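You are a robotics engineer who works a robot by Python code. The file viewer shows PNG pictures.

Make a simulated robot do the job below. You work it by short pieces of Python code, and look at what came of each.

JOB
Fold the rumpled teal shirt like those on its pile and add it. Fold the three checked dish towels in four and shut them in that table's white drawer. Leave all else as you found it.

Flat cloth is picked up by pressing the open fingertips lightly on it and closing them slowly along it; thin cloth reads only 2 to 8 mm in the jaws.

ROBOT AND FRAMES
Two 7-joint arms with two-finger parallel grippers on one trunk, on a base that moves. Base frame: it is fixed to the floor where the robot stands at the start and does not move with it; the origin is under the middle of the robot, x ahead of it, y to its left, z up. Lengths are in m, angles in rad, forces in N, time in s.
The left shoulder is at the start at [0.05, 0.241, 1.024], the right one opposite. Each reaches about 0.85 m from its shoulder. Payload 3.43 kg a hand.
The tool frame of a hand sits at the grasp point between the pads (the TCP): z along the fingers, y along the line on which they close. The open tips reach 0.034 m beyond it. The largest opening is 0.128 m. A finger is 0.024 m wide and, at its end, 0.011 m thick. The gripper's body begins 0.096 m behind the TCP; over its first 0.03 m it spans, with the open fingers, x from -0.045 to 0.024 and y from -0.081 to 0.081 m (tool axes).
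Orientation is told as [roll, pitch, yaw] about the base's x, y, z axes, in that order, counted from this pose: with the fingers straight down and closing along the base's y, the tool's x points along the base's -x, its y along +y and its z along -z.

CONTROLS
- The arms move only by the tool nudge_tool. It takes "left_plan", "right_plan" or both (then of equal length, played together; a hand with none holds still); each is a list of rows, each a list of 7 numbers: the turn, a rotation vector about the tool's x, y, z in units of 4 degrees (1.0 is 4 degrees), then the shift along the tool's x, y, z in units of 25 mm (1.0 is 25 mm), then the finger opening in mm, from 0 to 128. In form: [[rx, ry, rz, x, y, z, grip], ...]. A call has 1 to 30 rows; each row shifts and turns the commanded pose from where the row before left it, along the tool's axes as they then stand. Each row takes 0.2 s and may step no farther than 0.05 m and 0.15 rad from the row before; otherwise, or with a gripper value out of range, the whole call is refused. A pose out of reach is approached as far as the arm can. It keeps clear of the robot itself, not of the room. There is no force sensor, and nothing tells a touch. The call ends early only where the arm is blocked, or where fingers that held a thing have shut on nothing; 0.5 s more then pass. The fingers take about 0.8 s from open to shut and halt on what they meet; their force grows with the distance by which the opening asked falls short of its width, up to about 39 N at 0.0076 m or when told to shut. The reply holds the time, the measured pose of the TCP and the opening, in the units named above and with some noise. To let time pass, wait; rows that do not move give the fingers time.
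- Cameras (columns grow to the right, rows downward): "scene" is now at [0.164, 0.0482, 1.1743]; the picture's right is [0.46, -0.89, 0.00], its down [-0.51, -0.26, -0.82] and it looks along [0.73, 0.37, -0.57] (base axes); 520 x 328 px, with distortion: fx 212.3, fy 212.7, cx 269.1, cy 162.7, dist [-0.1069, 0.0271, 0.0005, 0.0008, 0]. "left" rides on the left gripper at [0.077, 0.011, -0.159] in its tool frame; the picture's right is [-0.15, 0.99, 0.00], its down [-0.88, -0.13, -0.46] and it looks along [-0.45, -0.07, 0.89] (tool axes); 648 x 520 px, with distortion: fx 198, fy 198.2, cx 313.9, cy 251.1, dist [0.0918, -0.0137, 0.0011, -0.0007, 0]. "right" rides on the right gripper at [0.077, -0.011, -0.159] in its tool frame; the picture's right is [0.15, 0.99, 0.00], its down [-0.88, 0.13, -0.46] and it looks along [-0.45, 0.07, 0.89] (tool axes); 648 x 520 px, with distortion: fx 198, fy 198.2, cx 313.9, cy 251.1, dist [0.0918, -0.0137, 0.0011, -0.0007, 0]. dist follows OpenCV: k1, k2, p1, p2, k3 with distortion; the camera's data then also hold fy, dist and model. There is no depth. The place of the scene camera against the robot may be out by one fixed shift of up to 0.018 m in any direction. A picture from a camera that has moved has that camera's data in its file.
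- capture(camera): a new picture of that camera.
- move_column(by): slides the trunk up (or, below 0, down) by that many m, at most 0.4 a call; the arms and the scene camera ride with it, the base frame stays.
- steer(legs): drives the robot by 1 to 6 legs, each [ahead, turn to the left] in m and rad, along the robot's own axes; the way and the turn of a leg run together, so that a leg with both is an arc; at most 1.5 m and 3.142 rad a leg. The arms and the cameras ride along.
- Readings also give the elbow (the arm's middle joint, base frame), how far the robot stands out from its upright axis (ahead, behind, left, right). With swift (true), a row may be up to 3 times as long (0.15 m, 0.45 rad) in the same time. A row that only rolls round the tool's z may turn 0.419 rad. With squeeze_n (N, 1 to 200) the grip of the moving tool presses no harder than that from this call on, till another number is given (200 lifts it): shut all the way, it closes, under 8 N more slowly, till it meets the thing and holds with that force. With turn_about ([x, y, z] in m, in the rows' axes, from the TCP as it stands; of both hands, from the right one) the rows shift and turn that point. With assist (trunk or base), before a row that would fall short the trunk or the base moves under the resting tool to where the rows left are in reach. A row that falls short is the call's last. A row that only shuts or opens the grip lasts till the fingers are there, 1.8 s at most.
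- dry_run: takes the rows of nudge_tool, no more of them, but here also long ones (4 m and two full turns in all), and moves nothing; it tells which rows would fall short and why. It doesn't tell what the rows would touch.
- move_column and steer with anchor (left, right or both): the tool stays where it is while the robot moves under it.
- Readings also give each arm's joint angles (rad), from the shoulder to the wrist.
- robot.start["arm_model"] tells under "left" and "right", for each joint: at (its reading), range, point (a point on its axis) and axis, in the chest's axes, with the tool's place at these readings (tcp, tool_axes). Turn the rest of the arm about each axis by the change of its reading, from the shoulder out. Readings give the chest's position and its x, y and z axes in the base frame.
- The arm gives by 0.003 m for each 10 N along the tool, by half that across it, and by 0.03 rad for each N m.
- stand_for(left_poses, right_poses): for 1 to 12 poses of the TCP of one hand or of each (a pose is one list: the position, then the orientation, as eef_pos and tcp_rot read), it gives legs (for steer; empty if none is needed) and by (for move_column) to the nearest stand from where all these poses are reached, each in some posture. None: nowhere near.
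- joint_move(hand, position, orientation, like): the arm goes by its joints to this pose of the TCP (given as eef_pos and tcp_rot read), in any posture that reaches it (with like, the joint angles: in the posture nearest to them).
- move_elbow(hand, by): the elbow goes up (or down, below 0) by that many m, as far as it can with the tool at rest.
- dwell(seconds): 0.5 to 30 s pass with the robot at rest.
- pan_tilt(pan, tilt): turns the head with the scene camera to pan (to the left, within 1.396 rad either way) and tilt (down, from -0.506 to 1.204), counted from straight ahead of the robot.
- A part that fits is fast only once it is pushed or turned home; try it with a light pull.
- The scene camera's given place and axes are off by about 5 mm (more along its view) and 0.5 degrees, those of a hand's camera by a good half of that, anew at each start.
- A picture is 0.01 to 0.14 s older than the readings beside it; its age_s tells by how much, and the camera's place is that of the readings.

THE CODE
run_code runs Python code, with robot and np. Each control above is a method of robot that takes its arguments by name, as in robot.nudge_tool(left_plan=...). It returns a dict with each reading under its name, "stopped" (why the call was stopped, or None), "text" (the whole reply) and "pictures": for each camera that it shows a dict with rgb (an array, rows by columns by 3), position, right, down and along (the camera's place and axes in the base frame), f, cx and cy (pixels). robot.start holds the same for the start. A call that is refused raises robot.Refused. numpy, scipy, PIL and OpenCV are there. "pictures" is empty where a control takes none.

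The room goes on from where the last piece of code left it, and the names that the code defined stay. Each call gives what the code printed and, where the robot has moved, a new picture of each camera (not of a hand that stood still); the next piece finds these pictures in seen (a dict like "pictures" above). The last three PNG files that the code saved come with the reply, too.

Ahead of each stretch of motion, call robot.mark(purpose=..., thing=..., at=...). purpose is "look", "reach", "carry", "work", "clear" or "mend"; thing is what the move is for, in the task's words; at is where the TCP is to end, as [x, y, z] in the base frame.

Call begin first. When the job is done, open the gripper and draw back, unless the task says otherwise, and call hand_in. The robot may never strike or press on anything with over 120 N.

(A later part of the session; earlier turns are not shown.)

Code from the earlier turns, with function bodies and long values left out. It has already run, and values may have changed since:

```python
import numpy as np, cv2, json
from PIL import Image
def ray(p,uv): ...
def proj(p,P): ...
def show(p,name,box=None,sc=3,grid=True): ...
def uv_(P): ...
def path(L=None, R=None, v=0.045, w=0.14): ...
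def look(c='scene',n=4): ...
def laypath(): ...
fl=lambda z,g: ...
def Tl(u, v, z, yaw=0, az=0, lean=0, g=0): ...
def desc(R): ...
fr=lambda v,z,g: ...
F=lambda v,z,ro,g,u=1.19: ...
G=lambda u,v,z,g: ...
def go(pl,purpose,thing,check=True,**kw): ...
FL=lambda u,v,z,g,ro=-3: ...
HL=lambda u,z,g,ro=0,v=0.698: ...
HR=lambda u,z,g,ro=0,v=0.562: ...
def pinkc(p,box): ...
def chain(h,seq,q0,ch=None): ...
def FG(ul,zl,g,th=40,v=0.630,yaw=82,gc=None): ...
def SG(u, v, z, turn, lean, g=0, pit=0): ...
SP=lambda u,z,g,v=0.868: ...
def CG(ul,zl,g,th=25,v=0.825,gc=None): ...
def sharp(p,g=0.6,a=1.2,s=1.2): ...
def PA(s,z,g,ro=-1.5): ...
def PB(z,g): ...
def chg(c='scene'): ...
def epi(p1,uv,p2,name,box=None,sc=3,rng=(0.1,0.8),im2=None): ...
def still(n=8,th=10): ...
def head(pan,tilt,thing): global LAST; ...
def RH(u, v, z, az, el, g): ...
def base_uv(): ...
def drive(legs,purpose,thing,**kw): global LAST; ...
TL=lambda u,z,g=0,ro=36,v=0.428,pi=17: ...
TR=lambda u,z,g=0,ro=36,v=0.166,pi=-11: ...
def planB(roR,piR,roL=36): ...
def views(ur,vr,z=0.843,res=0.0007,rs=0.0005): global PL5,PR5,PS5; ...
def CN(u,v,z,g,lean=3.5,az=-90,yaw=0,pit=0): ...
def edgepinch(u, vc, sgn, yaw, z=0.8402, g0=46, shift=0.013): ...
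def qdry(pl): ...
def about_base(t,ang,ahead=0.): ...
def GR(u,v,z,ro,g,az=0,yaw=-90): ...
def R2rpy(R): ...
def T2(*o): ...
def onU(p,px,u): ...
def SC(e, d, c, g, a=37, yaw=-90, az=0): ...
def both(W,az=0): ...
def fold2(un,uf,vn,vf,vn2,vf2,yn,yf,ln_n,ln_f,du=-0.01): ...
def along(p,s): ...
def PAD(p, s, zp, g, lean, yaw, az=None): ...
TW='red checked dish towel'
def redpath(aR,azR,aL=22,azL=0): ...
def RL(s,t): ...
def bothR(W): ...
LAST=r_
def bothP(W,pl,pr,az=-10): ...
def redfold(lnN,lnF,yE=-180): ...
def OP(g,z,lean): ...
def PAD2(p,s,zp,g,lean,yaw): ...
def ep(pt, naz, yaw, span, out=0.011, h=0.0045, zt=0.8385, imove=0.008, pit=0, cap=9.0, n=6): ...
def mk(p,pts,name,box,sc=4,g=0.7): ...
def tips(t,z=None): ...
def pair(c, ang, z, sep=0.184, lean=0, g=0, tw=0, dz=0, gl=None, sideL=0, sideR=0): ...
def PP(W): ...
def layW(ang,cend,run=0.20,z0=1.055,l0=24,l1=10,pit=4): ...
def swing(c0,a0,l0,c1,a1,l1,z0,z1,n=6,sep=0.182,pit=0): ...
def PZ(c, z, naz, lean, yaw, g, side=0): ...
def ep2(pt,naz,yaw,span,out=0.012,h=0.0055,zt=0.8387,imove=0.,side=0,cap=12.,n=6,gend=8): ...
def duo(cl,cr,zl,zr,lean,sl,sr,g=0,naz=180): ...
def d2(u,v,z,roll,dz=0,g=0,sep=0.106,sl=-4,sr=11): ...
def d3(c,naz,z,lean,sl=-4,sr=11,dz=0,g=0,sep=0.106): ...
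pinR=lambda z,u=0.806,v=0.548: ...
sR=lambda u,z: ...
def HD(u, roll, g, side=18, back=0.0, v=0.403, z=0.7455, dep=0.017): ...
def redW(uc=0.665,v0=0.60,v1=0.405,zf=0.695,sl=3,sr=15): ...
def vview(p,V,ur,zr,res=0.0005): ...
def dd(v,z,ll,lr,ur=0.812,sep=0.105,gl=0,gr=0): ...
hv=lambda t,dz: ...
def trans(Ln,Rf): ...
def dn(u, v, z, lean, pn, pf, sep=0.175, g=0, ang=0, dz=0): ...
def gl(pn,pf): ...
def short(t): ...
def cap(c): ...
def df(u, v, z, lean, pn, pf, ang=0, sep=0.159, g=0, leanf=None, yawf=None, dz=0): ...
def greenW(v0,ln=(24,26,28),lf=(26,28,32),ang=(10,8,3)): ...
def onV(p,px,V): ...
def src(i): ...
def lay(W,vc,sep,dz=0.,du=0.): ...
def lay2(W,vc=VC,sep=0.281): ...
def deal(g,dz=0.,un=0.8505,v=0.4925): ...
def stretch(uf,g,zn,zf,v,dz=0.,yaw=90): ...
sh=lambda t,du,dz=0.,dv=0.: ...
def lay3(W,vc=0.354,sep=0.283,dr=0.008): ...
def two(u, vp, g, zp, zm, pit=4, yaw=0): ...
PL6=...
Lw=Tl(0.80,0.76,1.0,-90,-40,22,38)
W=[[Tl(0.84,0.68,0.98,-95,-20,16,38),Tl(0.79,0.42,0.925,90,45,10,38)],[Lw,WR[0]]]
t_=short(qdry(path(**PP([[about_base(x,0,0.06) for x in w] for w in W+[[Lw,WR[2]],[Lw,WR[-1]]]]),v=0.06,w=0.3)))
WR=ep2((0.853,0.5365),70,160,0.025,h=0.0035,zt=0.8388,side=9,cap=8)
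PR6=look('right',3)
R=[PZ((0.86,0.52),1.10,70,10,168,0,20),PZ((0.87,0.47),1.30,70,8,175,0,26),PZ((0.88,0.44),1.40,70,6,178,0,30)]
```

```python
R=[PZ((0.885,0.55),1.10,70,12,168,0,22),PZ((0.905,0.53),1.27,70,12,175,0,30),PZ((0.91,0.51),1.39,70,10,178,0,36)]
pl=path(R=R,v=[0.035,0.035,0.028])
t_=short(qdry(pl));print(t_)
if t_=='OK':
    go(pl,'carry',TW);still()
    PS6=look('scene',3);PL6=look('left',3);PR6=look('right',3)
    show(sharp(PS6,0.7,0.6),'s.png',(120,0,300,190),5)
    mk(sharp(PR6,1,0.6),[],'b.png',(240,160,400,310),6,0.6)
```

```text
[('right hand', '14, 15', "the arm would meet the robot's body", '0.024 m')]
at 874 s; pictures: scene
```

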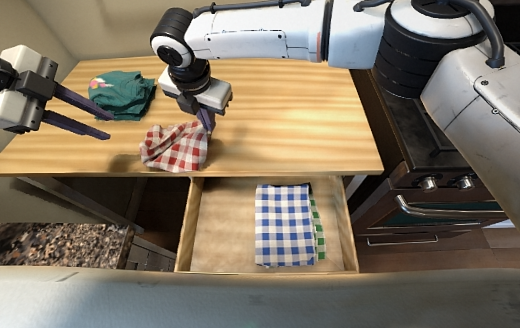

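```python
R=[PZ((0.88,0.545),1.10,70,12,168,0,22),PZ((0.89,0.51),1.27,70,12,175,0,30),PZ((0.89,0.47),1.39,70,10,178,0,34)]
pl=path(R=R,v=[0.035,0.035,0.028])
t_=short(qdry(pl));print(t_)
if t_=='OK':
    go(pl,'carry',TW);still()
    PS6=look('scene',3);PL6=look('left',3);PR6=look('right',3)
    show(sharp(PS6,0.7,0.6),'s.png',(130,0,310,190),5)
    mk(sharp(PR6,1,0.6),[],'b.png',(240,160,400,310),6,0.6)
```

```text
OK
DRY 15 every row is in reach
t 878.1 stopped None base [0.3064, 0.4385, 0.095] chest z 1.2139 out [0.55, 0.28, 0.61, 0.3]
  left [0.7091 0.8439 1.032 ] [ 0.302 -0.239 -1.506] gap 0.0362 err mm [-0.5  0.7  0.5] 0.005 q [2.176, 1.456, -2.096, 1.981, 1.73, -1.239, -1.066] el [0.353, 0.995, 1.236]
  right [0.8182 0.55   1.417 ] [-0.211  0.634  3.079] gap 0.0017 err mm [-0.3 -0.6  0.3] 0.007 q [2.347, -0.11, -1.351, 0.801, 1.587, -1.71, -2.08] el [0.589, 0.279, 1.432]
left tip [0.7996 0.7609 1.0005] elbow [0.4506 0.9548 1.236 ]
right tip [0.8896 0.4694 1.3902] elbow [0.6139 0.2188 1.432 ]
still after 4 2.0
at 882 s; pictures: scene, right, s.png, b.png
```

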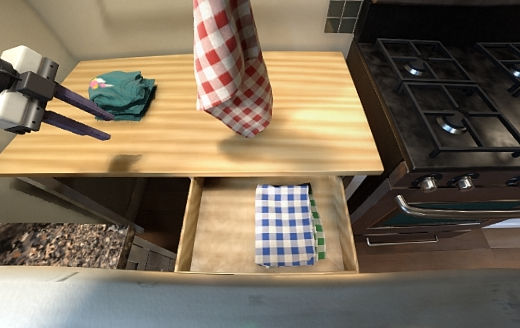

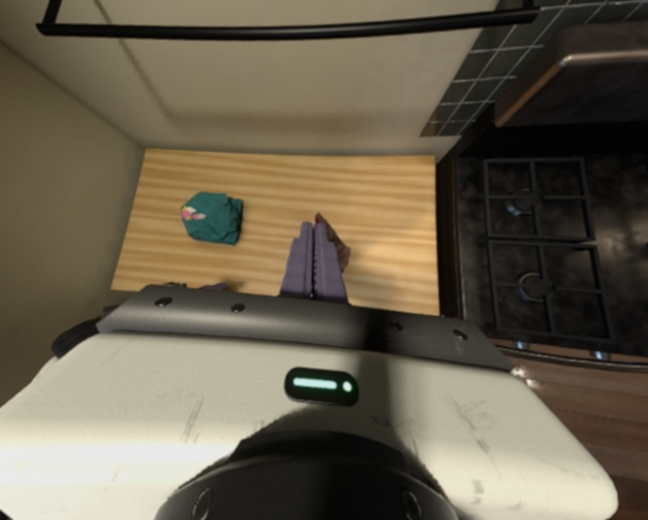

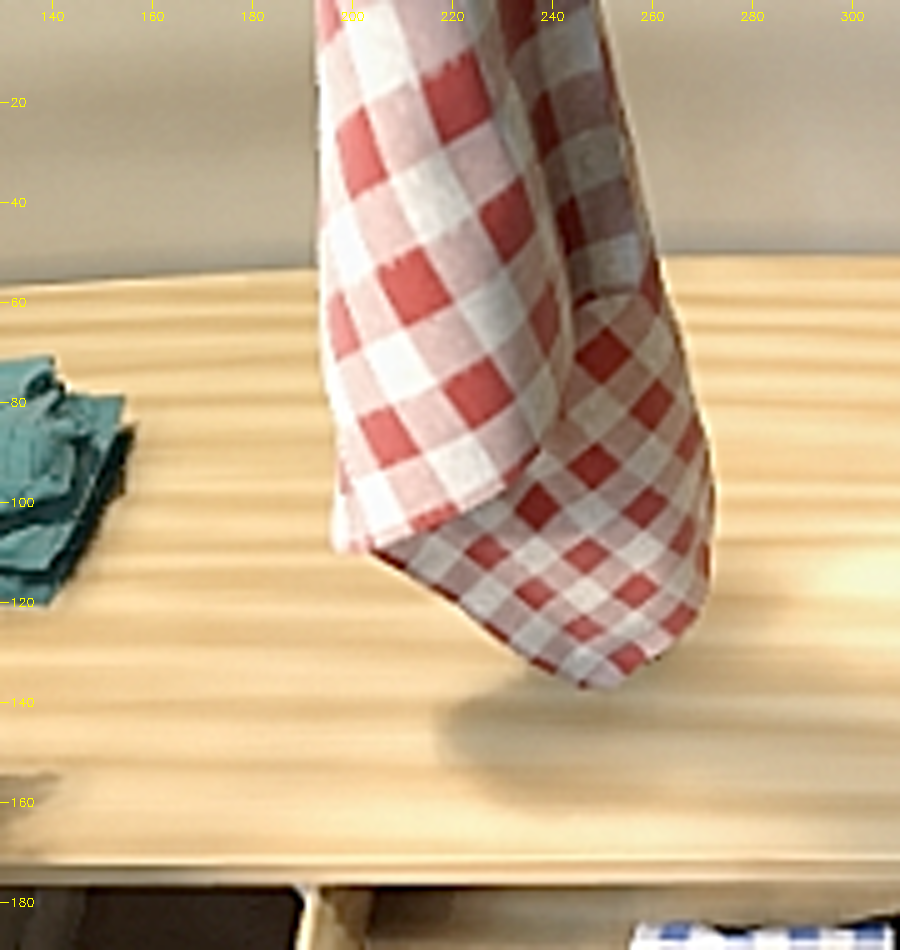

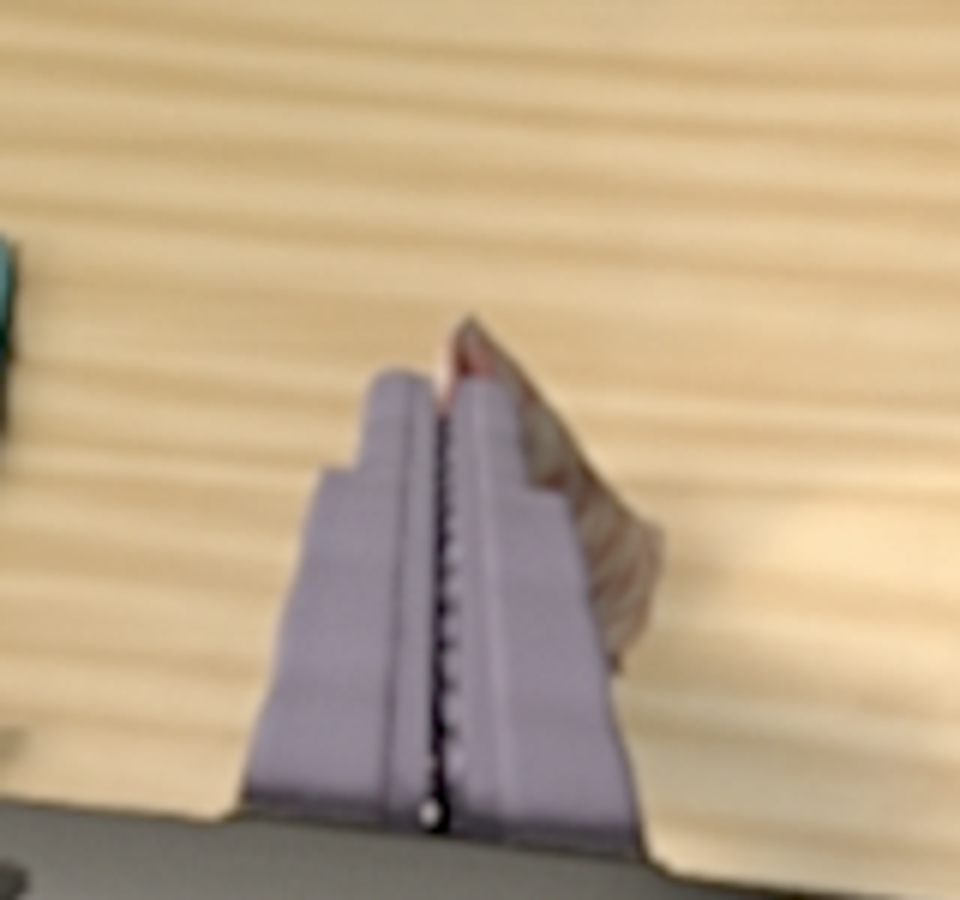

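```python
show(sharp(PL6,0.6,0.6),'l.png',sc=2)
for u in (0.80,0.82,0.84,0.86): print(onU(PS6,(196,109.5),u),onU(PS6,(194,2),u),onU(PS6,(238,89),u))
print(onU(PS6,(248,137),0.89))
print(PS6['position'],uv_(np.array(PS6['position'])))
```

```text
[0.8    0.544  1.0396] [0.8    0.4934 1.2284] [0.8    0.4536 1.0868]
[0.82   0.5535 1.0207] [0.82   0.4996 1.2216] [0.82   0.4573 1.0709]
[0.84   0.563  1.0018] [0.84   0.5058 1.2149] [0.84   0.4609 1.055 ]
[0.86   0.5724 0.9828] [0.86   0.512  1.2081] [0.86   0.4646 1.0391]
[0.89   0.4628 0.8395]
[0.4479 0.4439 1.3331] [[0.4899 0.397  1.3331]]
at 882 s; pictures: l.png
```

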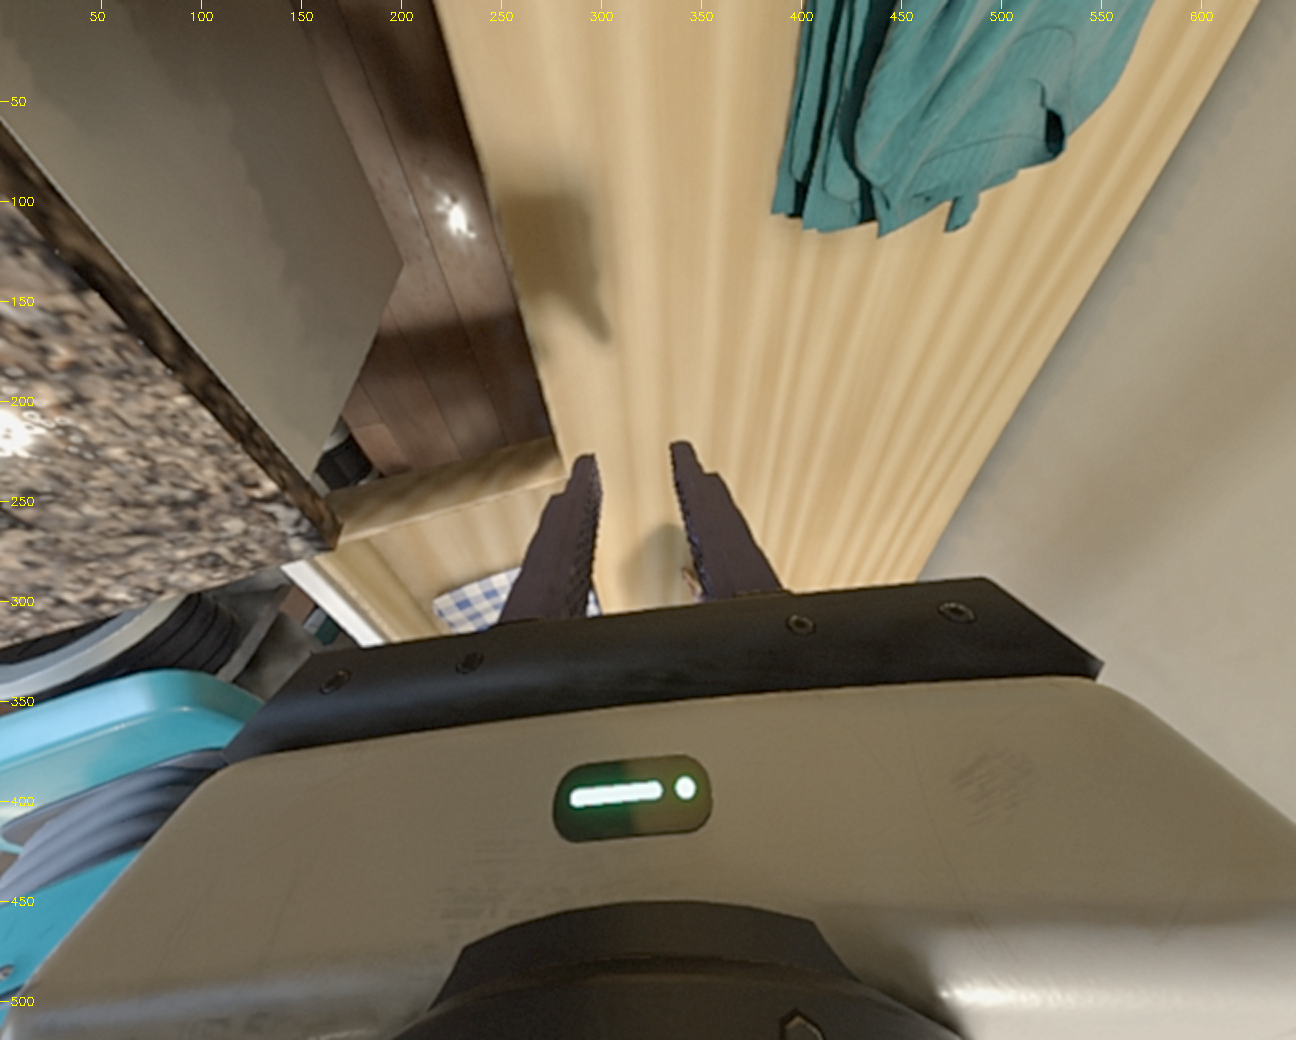

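```python
R=[Tl(0.925,0.44,1.395,135,12,38,0),Tl(0.955,0.41,1.395,90,12,42,0),Tl(0.97,0.40,1.395,50,12,44,0)]
L=[GR(0.84,0.70,1.04,40,44,-42,-30),GR(0.86,0.63,1.07,60,50,-45,-10),GR(0.87,0.58,1.085,78,56,-48,0)]
pl=path(L=L,R=R,v=0.03,w=0.11)
t_=short(qdry(pl));print(len(pl['left']),t_)
```

```text
22 OK
at 882 s; pictures: scene
```

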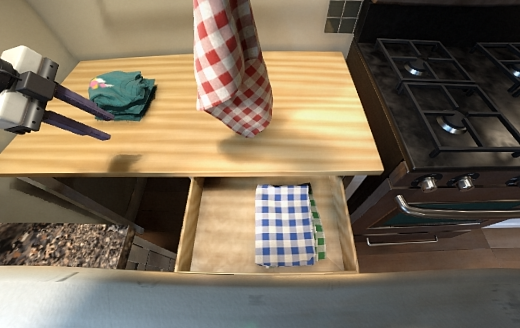

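```python
R=[Tl(0.925,0.44,1.395,137,12,38,0),Tl(0.955,0.41,1.395,95,12,42,0),Tl(0.97,0.40,1.395,56,12,44,0)]
L=[GR(0.855,0.685,1.03,40,44,-38,-32),GR(0.895,0.605,1.06,60,50,-36,-14),GR(0.91,0.54,1.085,76,56,-35,0)]
for x in L: print(uv_(x[0]-0.236*x[1][:,2])[0])
pl=path(L=L,R=R,v=0.03,w=0.11)
go(pl,'reach',TW);still()
PS6=look('scene',3);PL6=look('left',3);PR6=look('right',3)
show(sharp(PS6,0.7,0.6),'s.png',(180,0,340,150),6)
mk(sharp(PL6,1,0.6),[],'b.png',(190,60,450,320),4,0.6);
```

```text
[0.7182 0.7918 1.2368]
[0.7058 0.7424 1.195 ]
[0.6954 0.6903 1.1503]
DRY 21 every row is in reach
t 886.2 stopped None base [0.3064, 0.4385, 0.095] chest z 1.2125 out [0.63, 0.28, 0.59, 0.31]
  left [0.8219 0.6443 1.0944] [-0.007 -1.326 -0.499] gap 0.0545 err mm [-0.9  0.   1.2] 0.005 q [1.45, 1.229, -1.665, 2.238, 0.131, -0.426, 1.361] el [0.428, 0.981, 1.196]
  right [0.903  0.4865 1.4193] [-0.59  -0.525  1.239] gap 0.0017 err mm [ 0.3 -1.1 -0.2] 0.002 q [2.279, 0.058, -1.422, 0.829, 1.545, -1.543, -0.155] el [0.612, 0.23, 1.417]
left tip [0.9092 0.5402 1.0862] elbow [0.5238 0.9334 1.196 ]
right tip [0.9702 0.3989 1.3949] elbow [0.6319 0.1678 1.417 ]
still after 3 1.8
at 888 s; pictures: scene, right, left, s.png, b.png
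```

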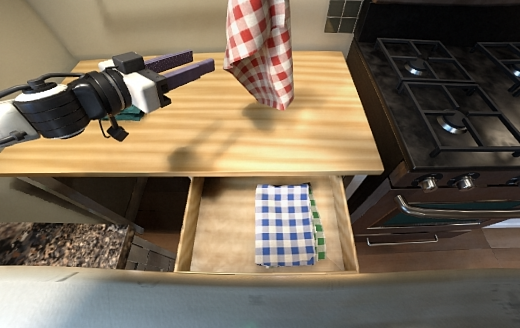

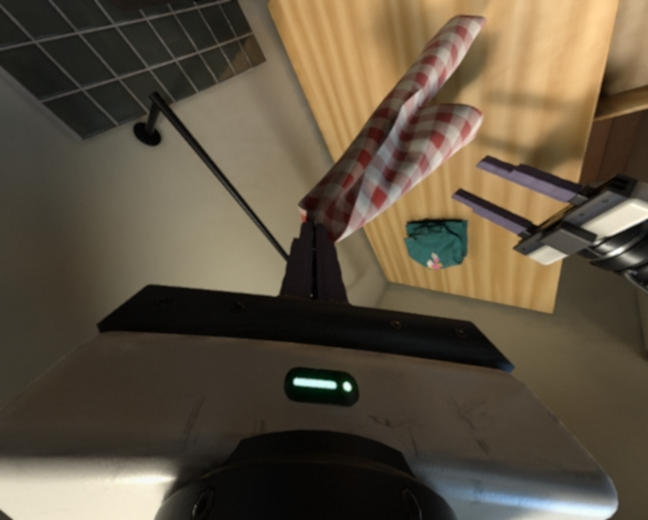

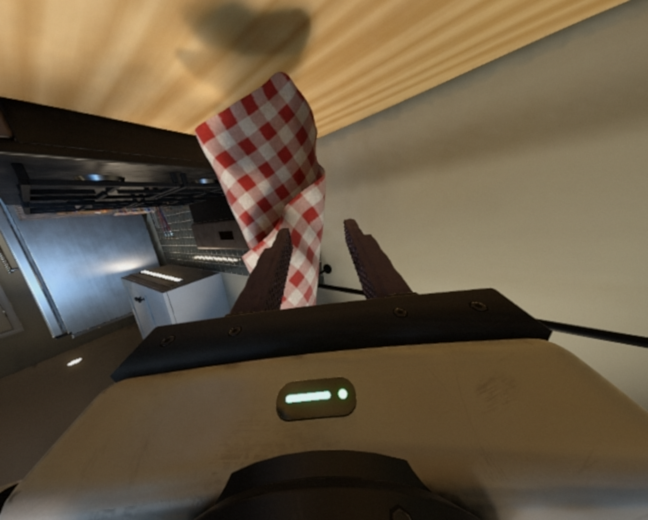

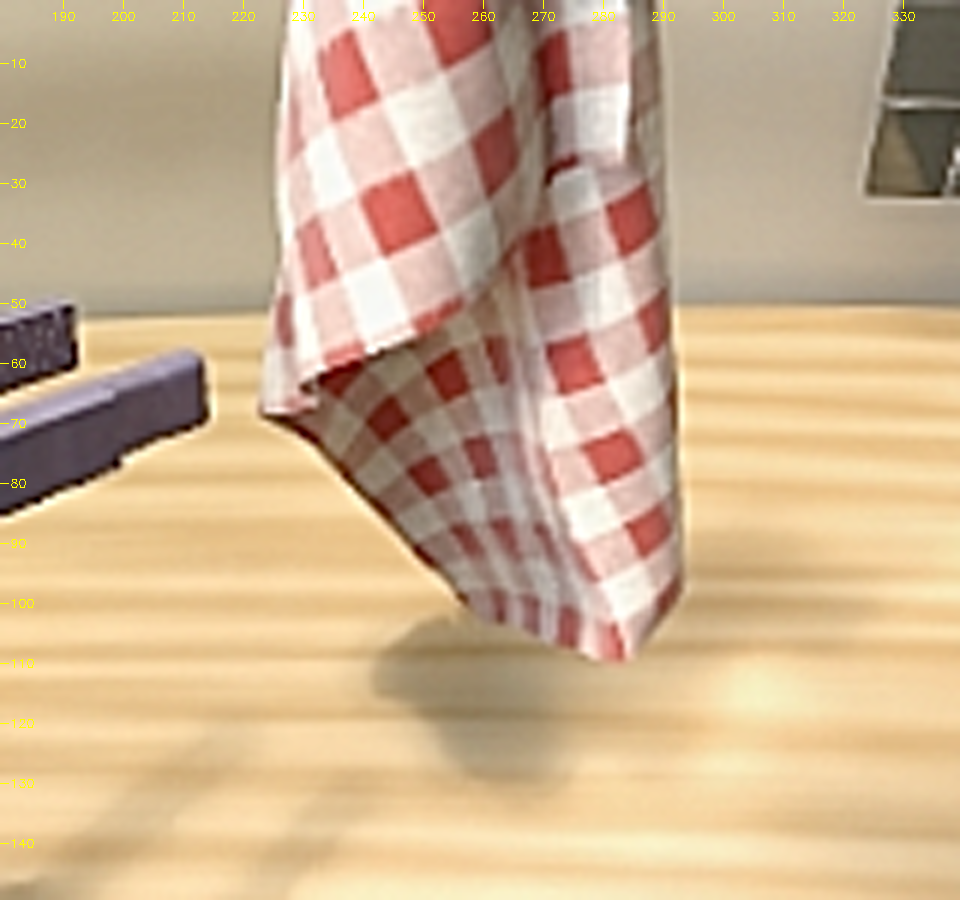

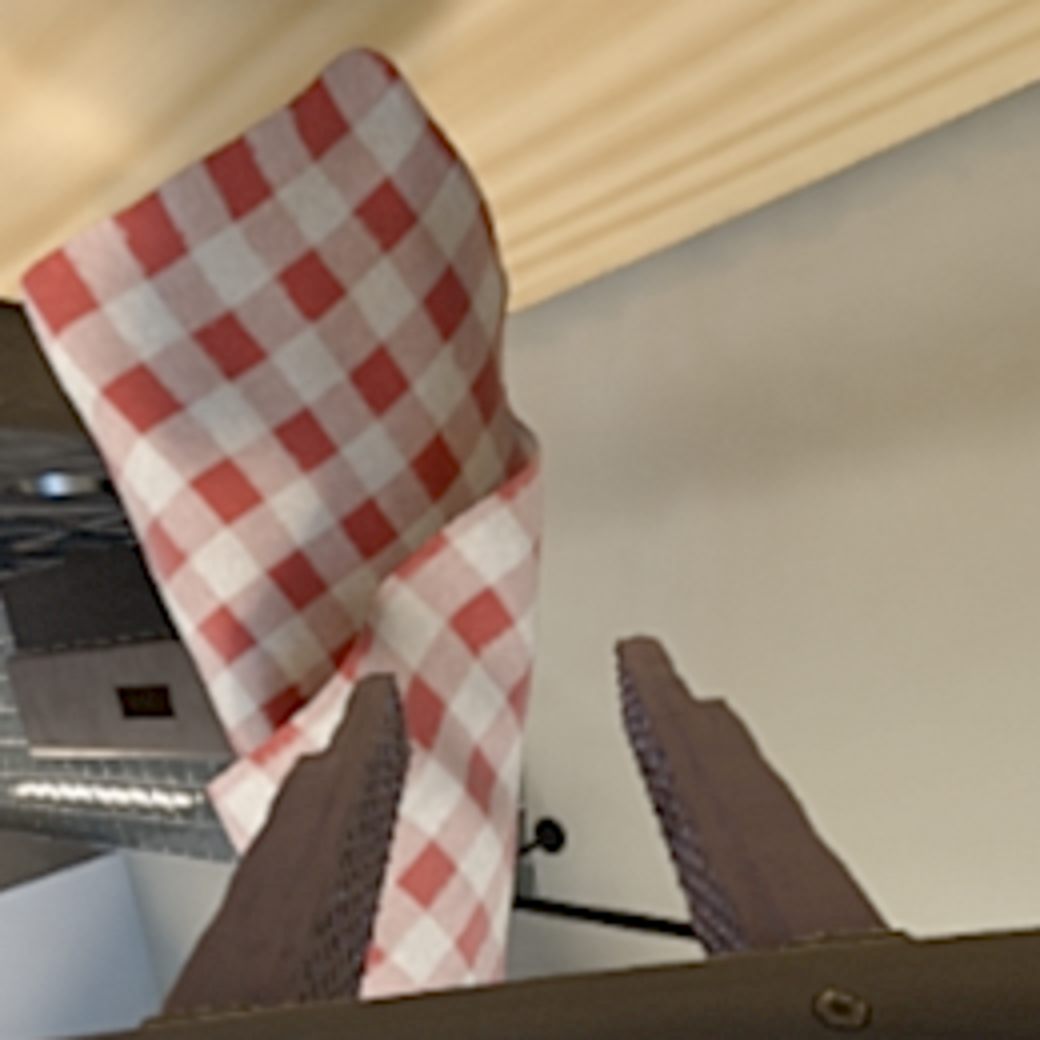

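```python
lp=lambda x,y:(190+x/4-.5,60+y/4-.5)
T2((PL6,lp(210,792)),(PS6,(283.7,26)))
T2((PL6,lp(268,748)),(PS6,(273,27)))
T2((PL6,lp(538,450)),(PS6,(223,68)))
T2((PL6,lp(418,560)),(PS6,(253,52)))
T2((PL6,lp(22,280)),(PS6,(283,109)))
show(sharp(PR6,0.55,0.6),'r.png',(290,0,500,250),4)
show(sharp(PS6,0.7,0.6),'s.png',(245,0,305,60),14)
```

```text
[0.9315 0.3656 1.1287] [array([2.8, 2.4]), array([1.2, 3. ])]
[0.9508 0.3856 1.1161] [array([3.6, 3.4]), array([1.6, 3.9])]
[0.9731 0.5159 1.0172] [array([-1. , -1.1]), array([-0.4, -0.7])]
[0.997  0.4379 1.0429] [array([-0.1, -0.1]), array([-0. , -0.1])]
[0.9076 0.3625 0.9367] [array([-2.2, -2.1]), array([-0.1, -1.1])]
at 888 s; pictures: r.png, s.png
```

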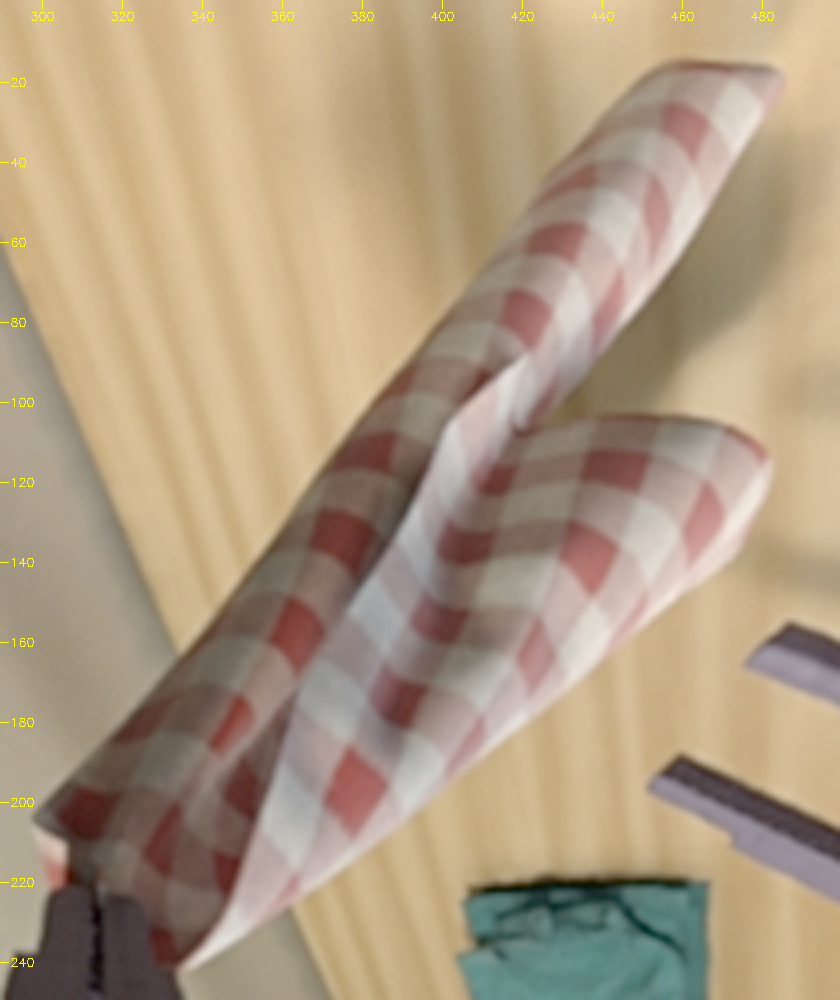

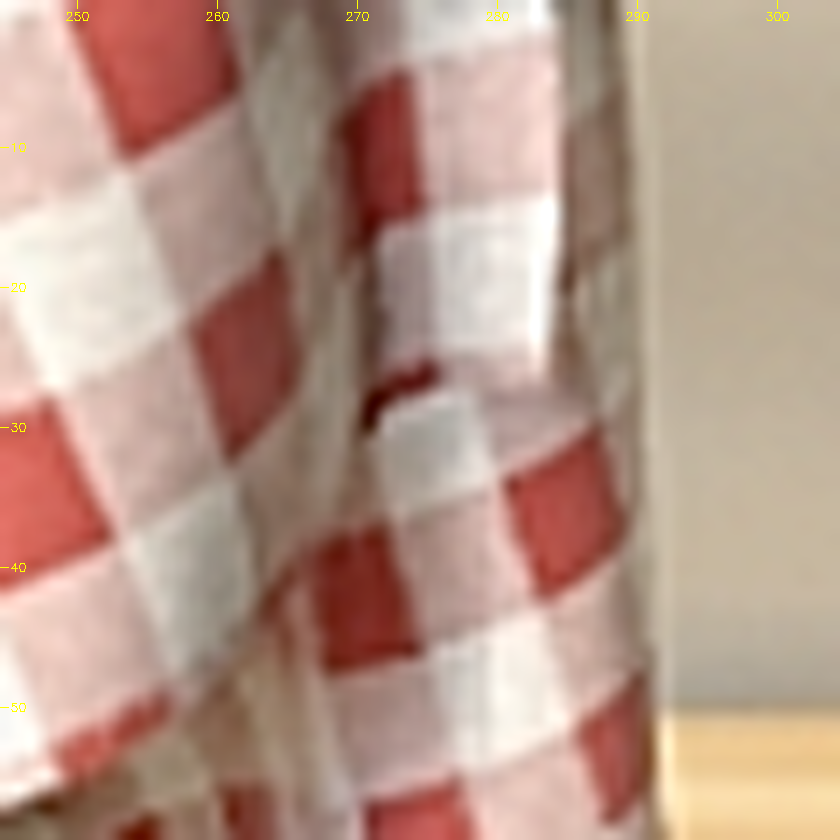

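```python
rp=lambda x,y:(290+x/4-.5,y/4-.5)
T2((PL6,lp(210,792)),(PS6,(283.3,27)),(PR6,rp(448,420)))
T2((PS6,(283.3,27)),(PR6,rp(448,420)))
T2((PL6,lp(210,792)),(PR6,rp(448,420)))
T2((PS6,(273,27.5)),(PR6,rp(500,372)))
T2((PS6,(284,13.5)),(PR6,rp(432,480)))
T2((PS6,(284,2)),(PR6,rp(410,520)))
T2((PS6,(223,68)),(PR6,rp(770,465)))
T2((PS6,(283,109)),(PR6,rp(780,75)))
T2((PS6,(253,52)),(PR6,rp(620,417)))
```

```text
[0.9497 0.3661 1.13  ] [array([12.2,  0.1]), array([ 0.9, -2.7]), array([ 14.5, -16.6])]
[0.9755 0.3728 1.1152] [array([-3. , -1.1]), array([ 0.3, -5.7])]
[0.9508 0.3632 1.1347] [array([12.3,  2.3]), array([ 12. , -17.3])]
[0.9583 0.3809 1.1175] [array([3.8, 1. ]), array([-0.1,  7.2])]
[0.9697 0.3774 1.1474] [array([-5.4, -2.2]), array([ 0.7, -9.9])]
[0.9692 0.3797 1.17  ] [array([-6.3, -2.9]), array([  0.7, -11.3])]
[0.8949 0.4761 1.0601] [array([9.7, 2.3]), array([-0.4, 15.1])]
[0.9149 0.3595 0.925 ] [array([0.7, 0.2]), array([-0.3,  1.9])]
[0.9363 0.4235 1.0743] [array([4.4, 1.2]), array([-0.4,  7.7])]
at 888 s; pictures: none, as the robot has not moved
```

```python
still();PS6=look('scene',4);PL6=look('left',4);PR6=look('right',4)
def epi(p,px,r0=0.15,r1=0.8,n=40):
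    d=ray(p,px)[0];return np.array(p['position'])+np.linspace(r0,r1,n)[:,None]*d
def draw(p,lines,box,sc,g=0.6):
    q=sharp(p,g,0.6);im=cv2.resize(q['rgb'][box[1]:box[3],box[0]:box[2]],None,fx=sc,fy=sc,interpolation=cv2.INTER_CUBIC).copy()
    for X,c in lines:
        px=proj(p,X);px=px[px[:,0]>-1e3];px=((px+0.5-np.array(box[:2]))*sc).astype(np.int32)
        cv2.polylines(im,[px.reshape(-1,1,2)],False,c,1)
    return im
eL=epi(PL6,lp(210,792),0.15,0.6);eS=epi(PS6,(283.3,27),0.35,0.7);eR=epi(PR6,rp(448,420),0.2,0.7)
a=draw(PR6,[(eL,(0,255,0)),(eS,(0,255,255))],(330,0,500,200),5)
b=draw(PL6,[(eR,(255,0,255)),(eS,(0,255,255))],(190,130,340,330),5)
Image.fromarray(np.hstack([a,b])).save('a.png')
Image.fromarray(draw(PS6,[(eL,(0,255,0)),(eR,(255,0,255))],(215,0,315,115),9,0.7)).save('s.png')
```

```text
still after 0 2.1
at 888 s; pictures: a.png, s.png
```

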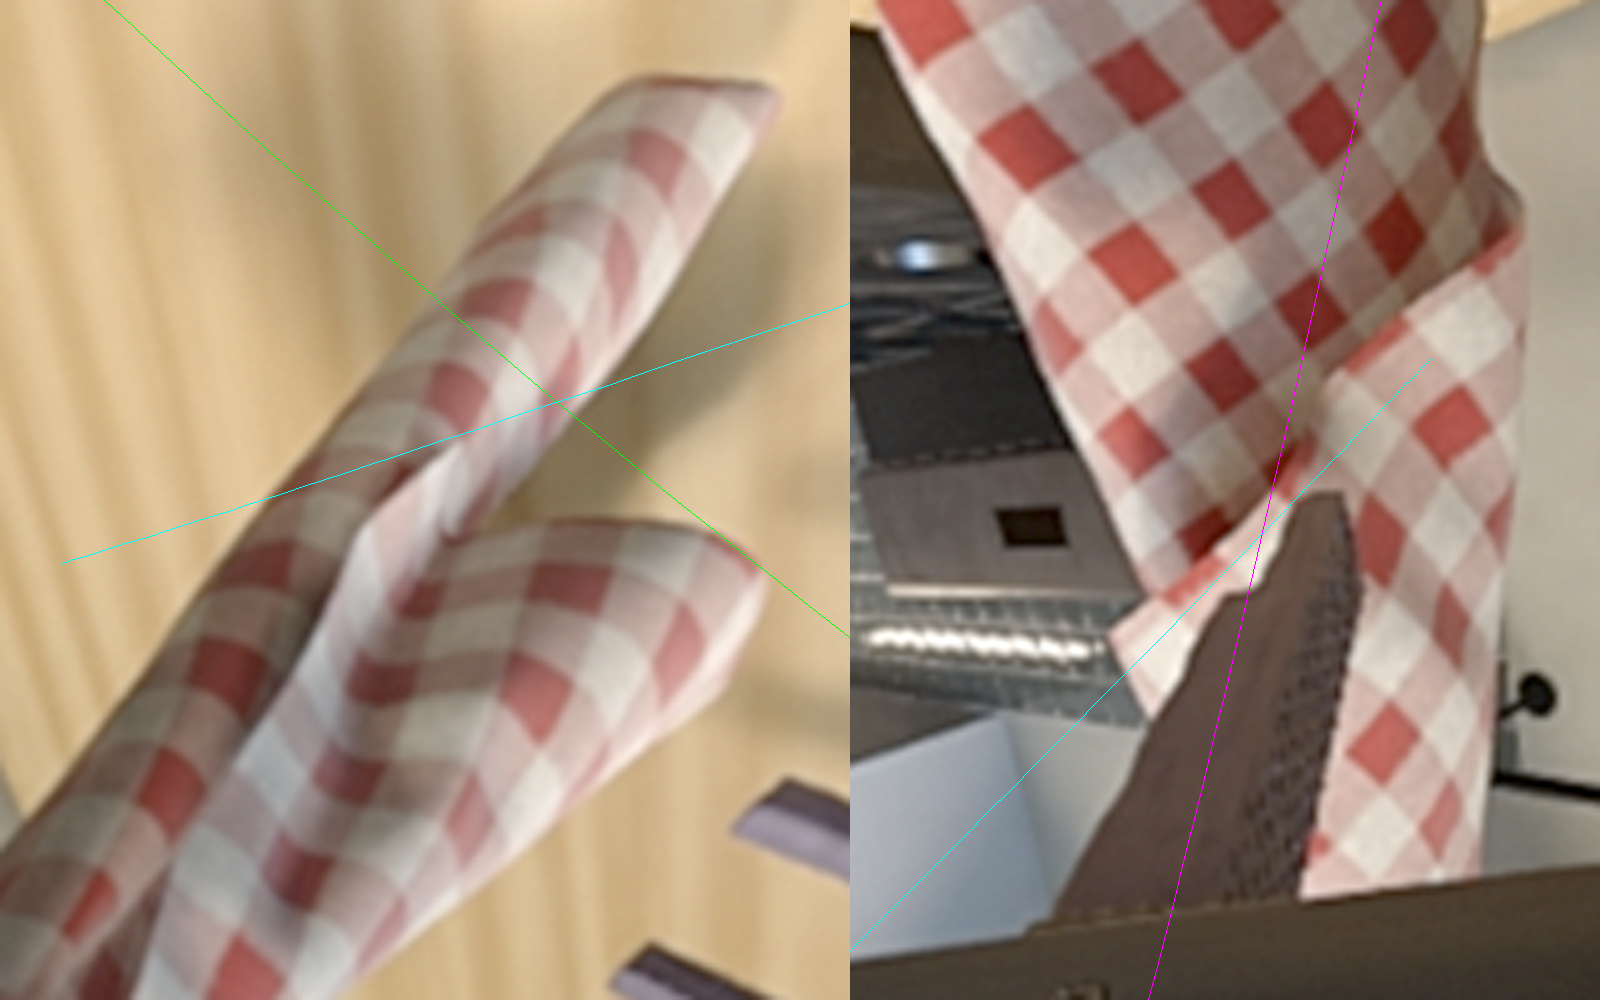

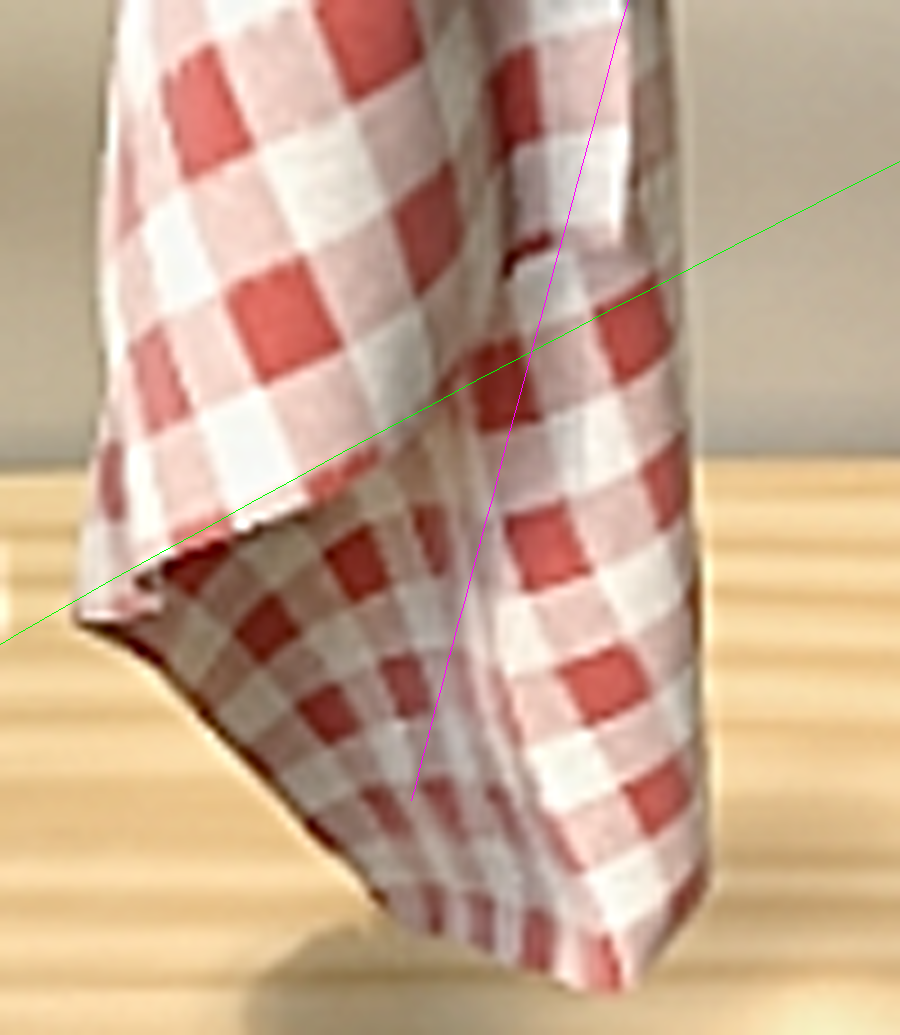

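```python
Lw=GR(0.80,0.66,1.0,22,38,-25,-60)
R1=[Tl(0.93,0.45,1.392,57,16,43,0),Tl(0.875,0.515,1.375,58,22,42,0)]
L1=[GR(0.83,0.62,1.05,50,46,-30,-25),Lw]
R2=[Tl(0.875,0.51,1.29,58,22,40,0),Tl(0.89,0.44,1.20,60,20,38,0),Tl(0.915,0.34,1.11,64,20,36,0),Tl(0.94,0.24,1.025,68,24,33,0),Tl(0.955,0.17,0.965,72,30,30,0)]
for x in L1: print(uv_(x[0]-0.236*x[1][:,2])[0])
pl=path(L=L1+[None]*5,R=R1+R2,v=[0.03,0.026,0.02,0.024,0.026,0.026,0.022],w=0.14)
t_=short(qdry(pl));print(len(pl['left']),t_)
```

```text
[0.6509 0.7234 1.2236]
[0.7083 0.7027 1.2503]
38 OK
at 888 s; pictures: scene
```

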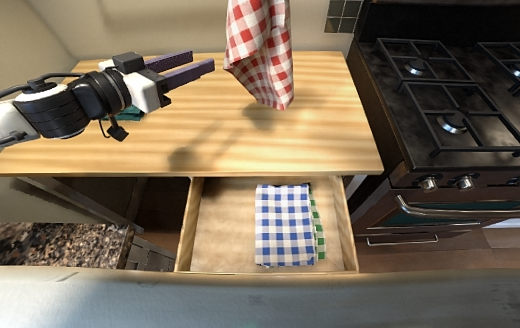

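```python
Lw=GR(0.86,0.715,1.02,24,38,-25,-60)
L1=[GR(0.885,0.645,1.055,48,46,-30,-28),Lw]
for x in L1: print(uv_(x[0]-0.236*x[1][:,2])[0])
go(path(L=L1,R=R1,v=[0.03,0.026],w=0.14),'carry',TW)
go(path(R=R2,v=[0.02,0.024,0.026,0.026,0.022],w=0.14),'carry',TW)
views((0.76,1.10),(0.10,0.72),z=0.845)
```

```text
[0.7112 0.7453 1.2357]
[0.7605 0.7614 1.2667]
DRY 10 every row is in reach
t 891.0 stopped None base [0.3064, 0.4385, 0.095] chest z 1.2138 out [0.54, 0.28, 0.59, 0.3]
  left [0.77   0.8026 1.0518] [ 0.372 -0.208 -1.426] gap 0.0374 err mm [-1.3  0.8  0.7] 0.006 q [2.197, 1.208, -2.142, 1.934, 1.674, -1.107, -0.798] el [0.414, 0.978, 1.279]
  right [0.7992 0.589  1.4008] [-0.485 -0.573  1.255] gap 0.0017 err mm [ 0.1 -0.2  0.5] 0.003 q [2.309, -0.054, -1.339, 1.011, 1.609, -1.566, 0.152] el [0.6, 0.263, 1.425]
left tip [0.8589 0.7157 1.0208] elbow [0.5096 0.9318 1.279 ]
right tip [0.8751 0.5148 1.3755] elbow [0.6233 0.2018 1.425 ]
DRY 27 every row is in reach
t 897.7 stopped None base [0.3064, 0.4386, 0.095] chest z 1.2133 out [0.62, 0.28, 0.59, 0.54]
  left [0.7704 0.8024 1.0517] [ 0.373 -0.208 -1.424] gap 0.0374 err mm [-0.9  0.6  0.6] 0.006 q [2.197, 1.206, -2.142, 1.932, 1.674, -1.105, -0.796] el [0.415, 0.978, 1.278]
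  right [0.9193 0.2536 0.9943] [-0.365 -0.381  1.426] gap 0.0017 err mm [-0.2 -1.  -0.1] 0.004 q [1.632, 0.942, -1.7, 1.642, 1.504, -0.976, -0.531] el [0.6, -0.014, 1.223]
left tip [0.8593 0.7155 1.0207] elbow [0.5106 0.9317 1.278 ]
right tip [0.9547 0.1691 0.9648] elbow [ 0.5956 -0.0738  1.223 ]
at 898 s; pictures: scene, right, left, t.png, a.png
```

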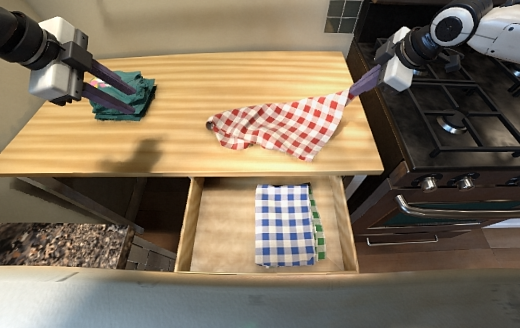

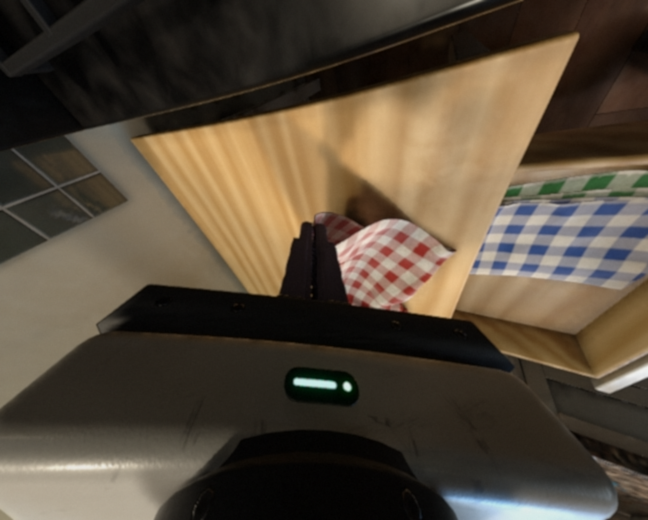

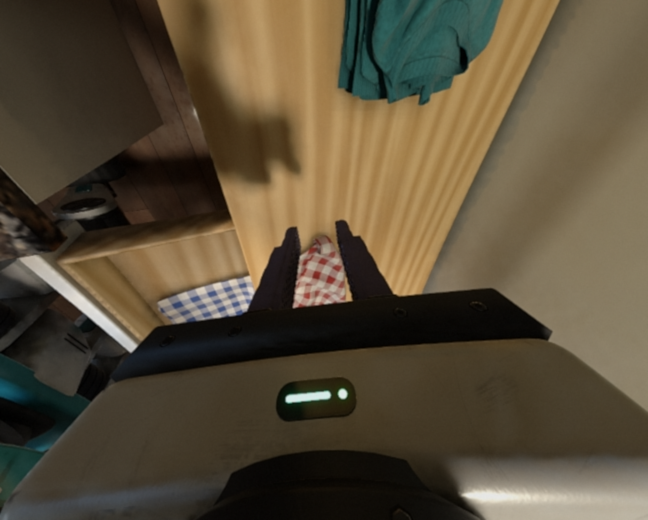

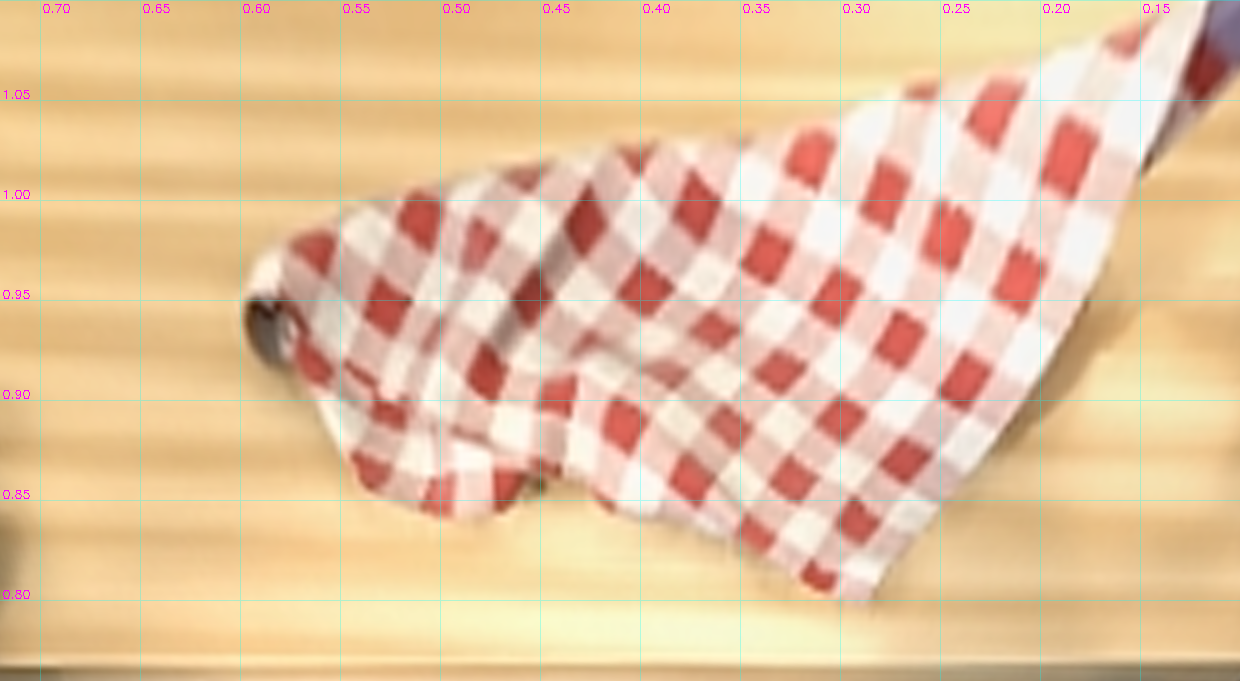

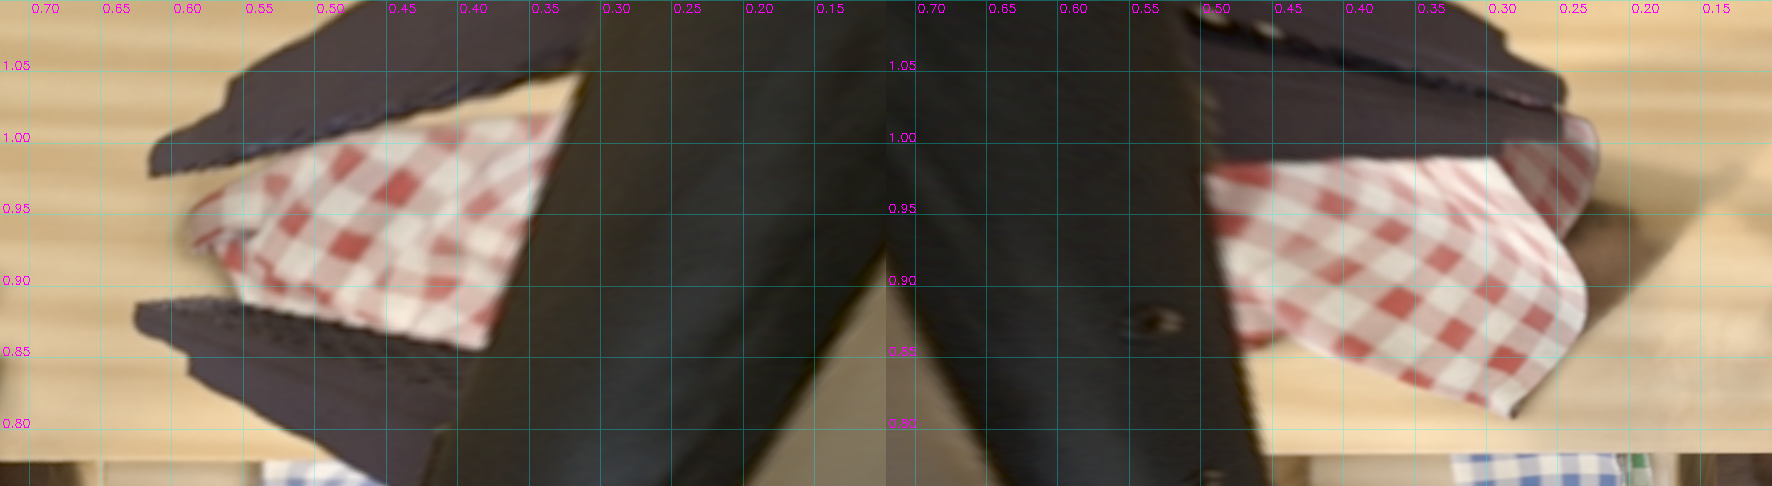

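```python
for pf in (10,14,18):
    WL=ep2((0.8205,0.2735),53,-37,0.025,h=0.0035,zt=0.8388,side=pf,cap=8)
    L=[GR(0.84,0.48,0.96,16,37,-15,-40),WL[0]]
    t_=short(qdry(path(L=L+[WL[2],WL[-1]],v=0.06)));print(pf,t_)
    if t_=='OK':break
if t_=='OK':
    go(path(L=L,v=[0.045,0.035]),'reach',TW)
    PL6=look('left',4)
    mk(sharp(PL6,1,0.6),tips(WL[2]),'b.png',(240,160,400,300),7,0.65)
```

```text
10 OK
DRY 13 every row is in reach
t 900.9 stopped None base [0.3064, 0.4385, 0.095] chest z 1.2139 out [0.62, 0.28, 0.3, 0.54]
  left [0.7858 0.3609 0.9157] [ 0.077 -0.175 -0.559] gap 0.0374 err mm [-0.4  0.3 -0.2] 0.003 q [1.723, -0.218, -1.998, 1.229, 1.695, -1.121, 0.784] el [0.637, 0.629, 1.251]
  right [0.9189 0.2542 0.9943] [-0.365 -0.382  1.428] gap 0.0017 err mm [-0.6 -0.4 -0.1] 0.004 q [1.632, 0.942, -1.7, 1.642, 1.504, -0.974, -0.531] el [0.6, -0.014, 1.223]
left tip [0.8242 0.2791 0.8823] elbow [0.6966 0.5623 1.251 ]
right tip [0.9543 0.1698 0.9648] elbow [ 0.5956 -0.0738  1.223 ]
at 901 s; pictures: scene, left, b.png
```

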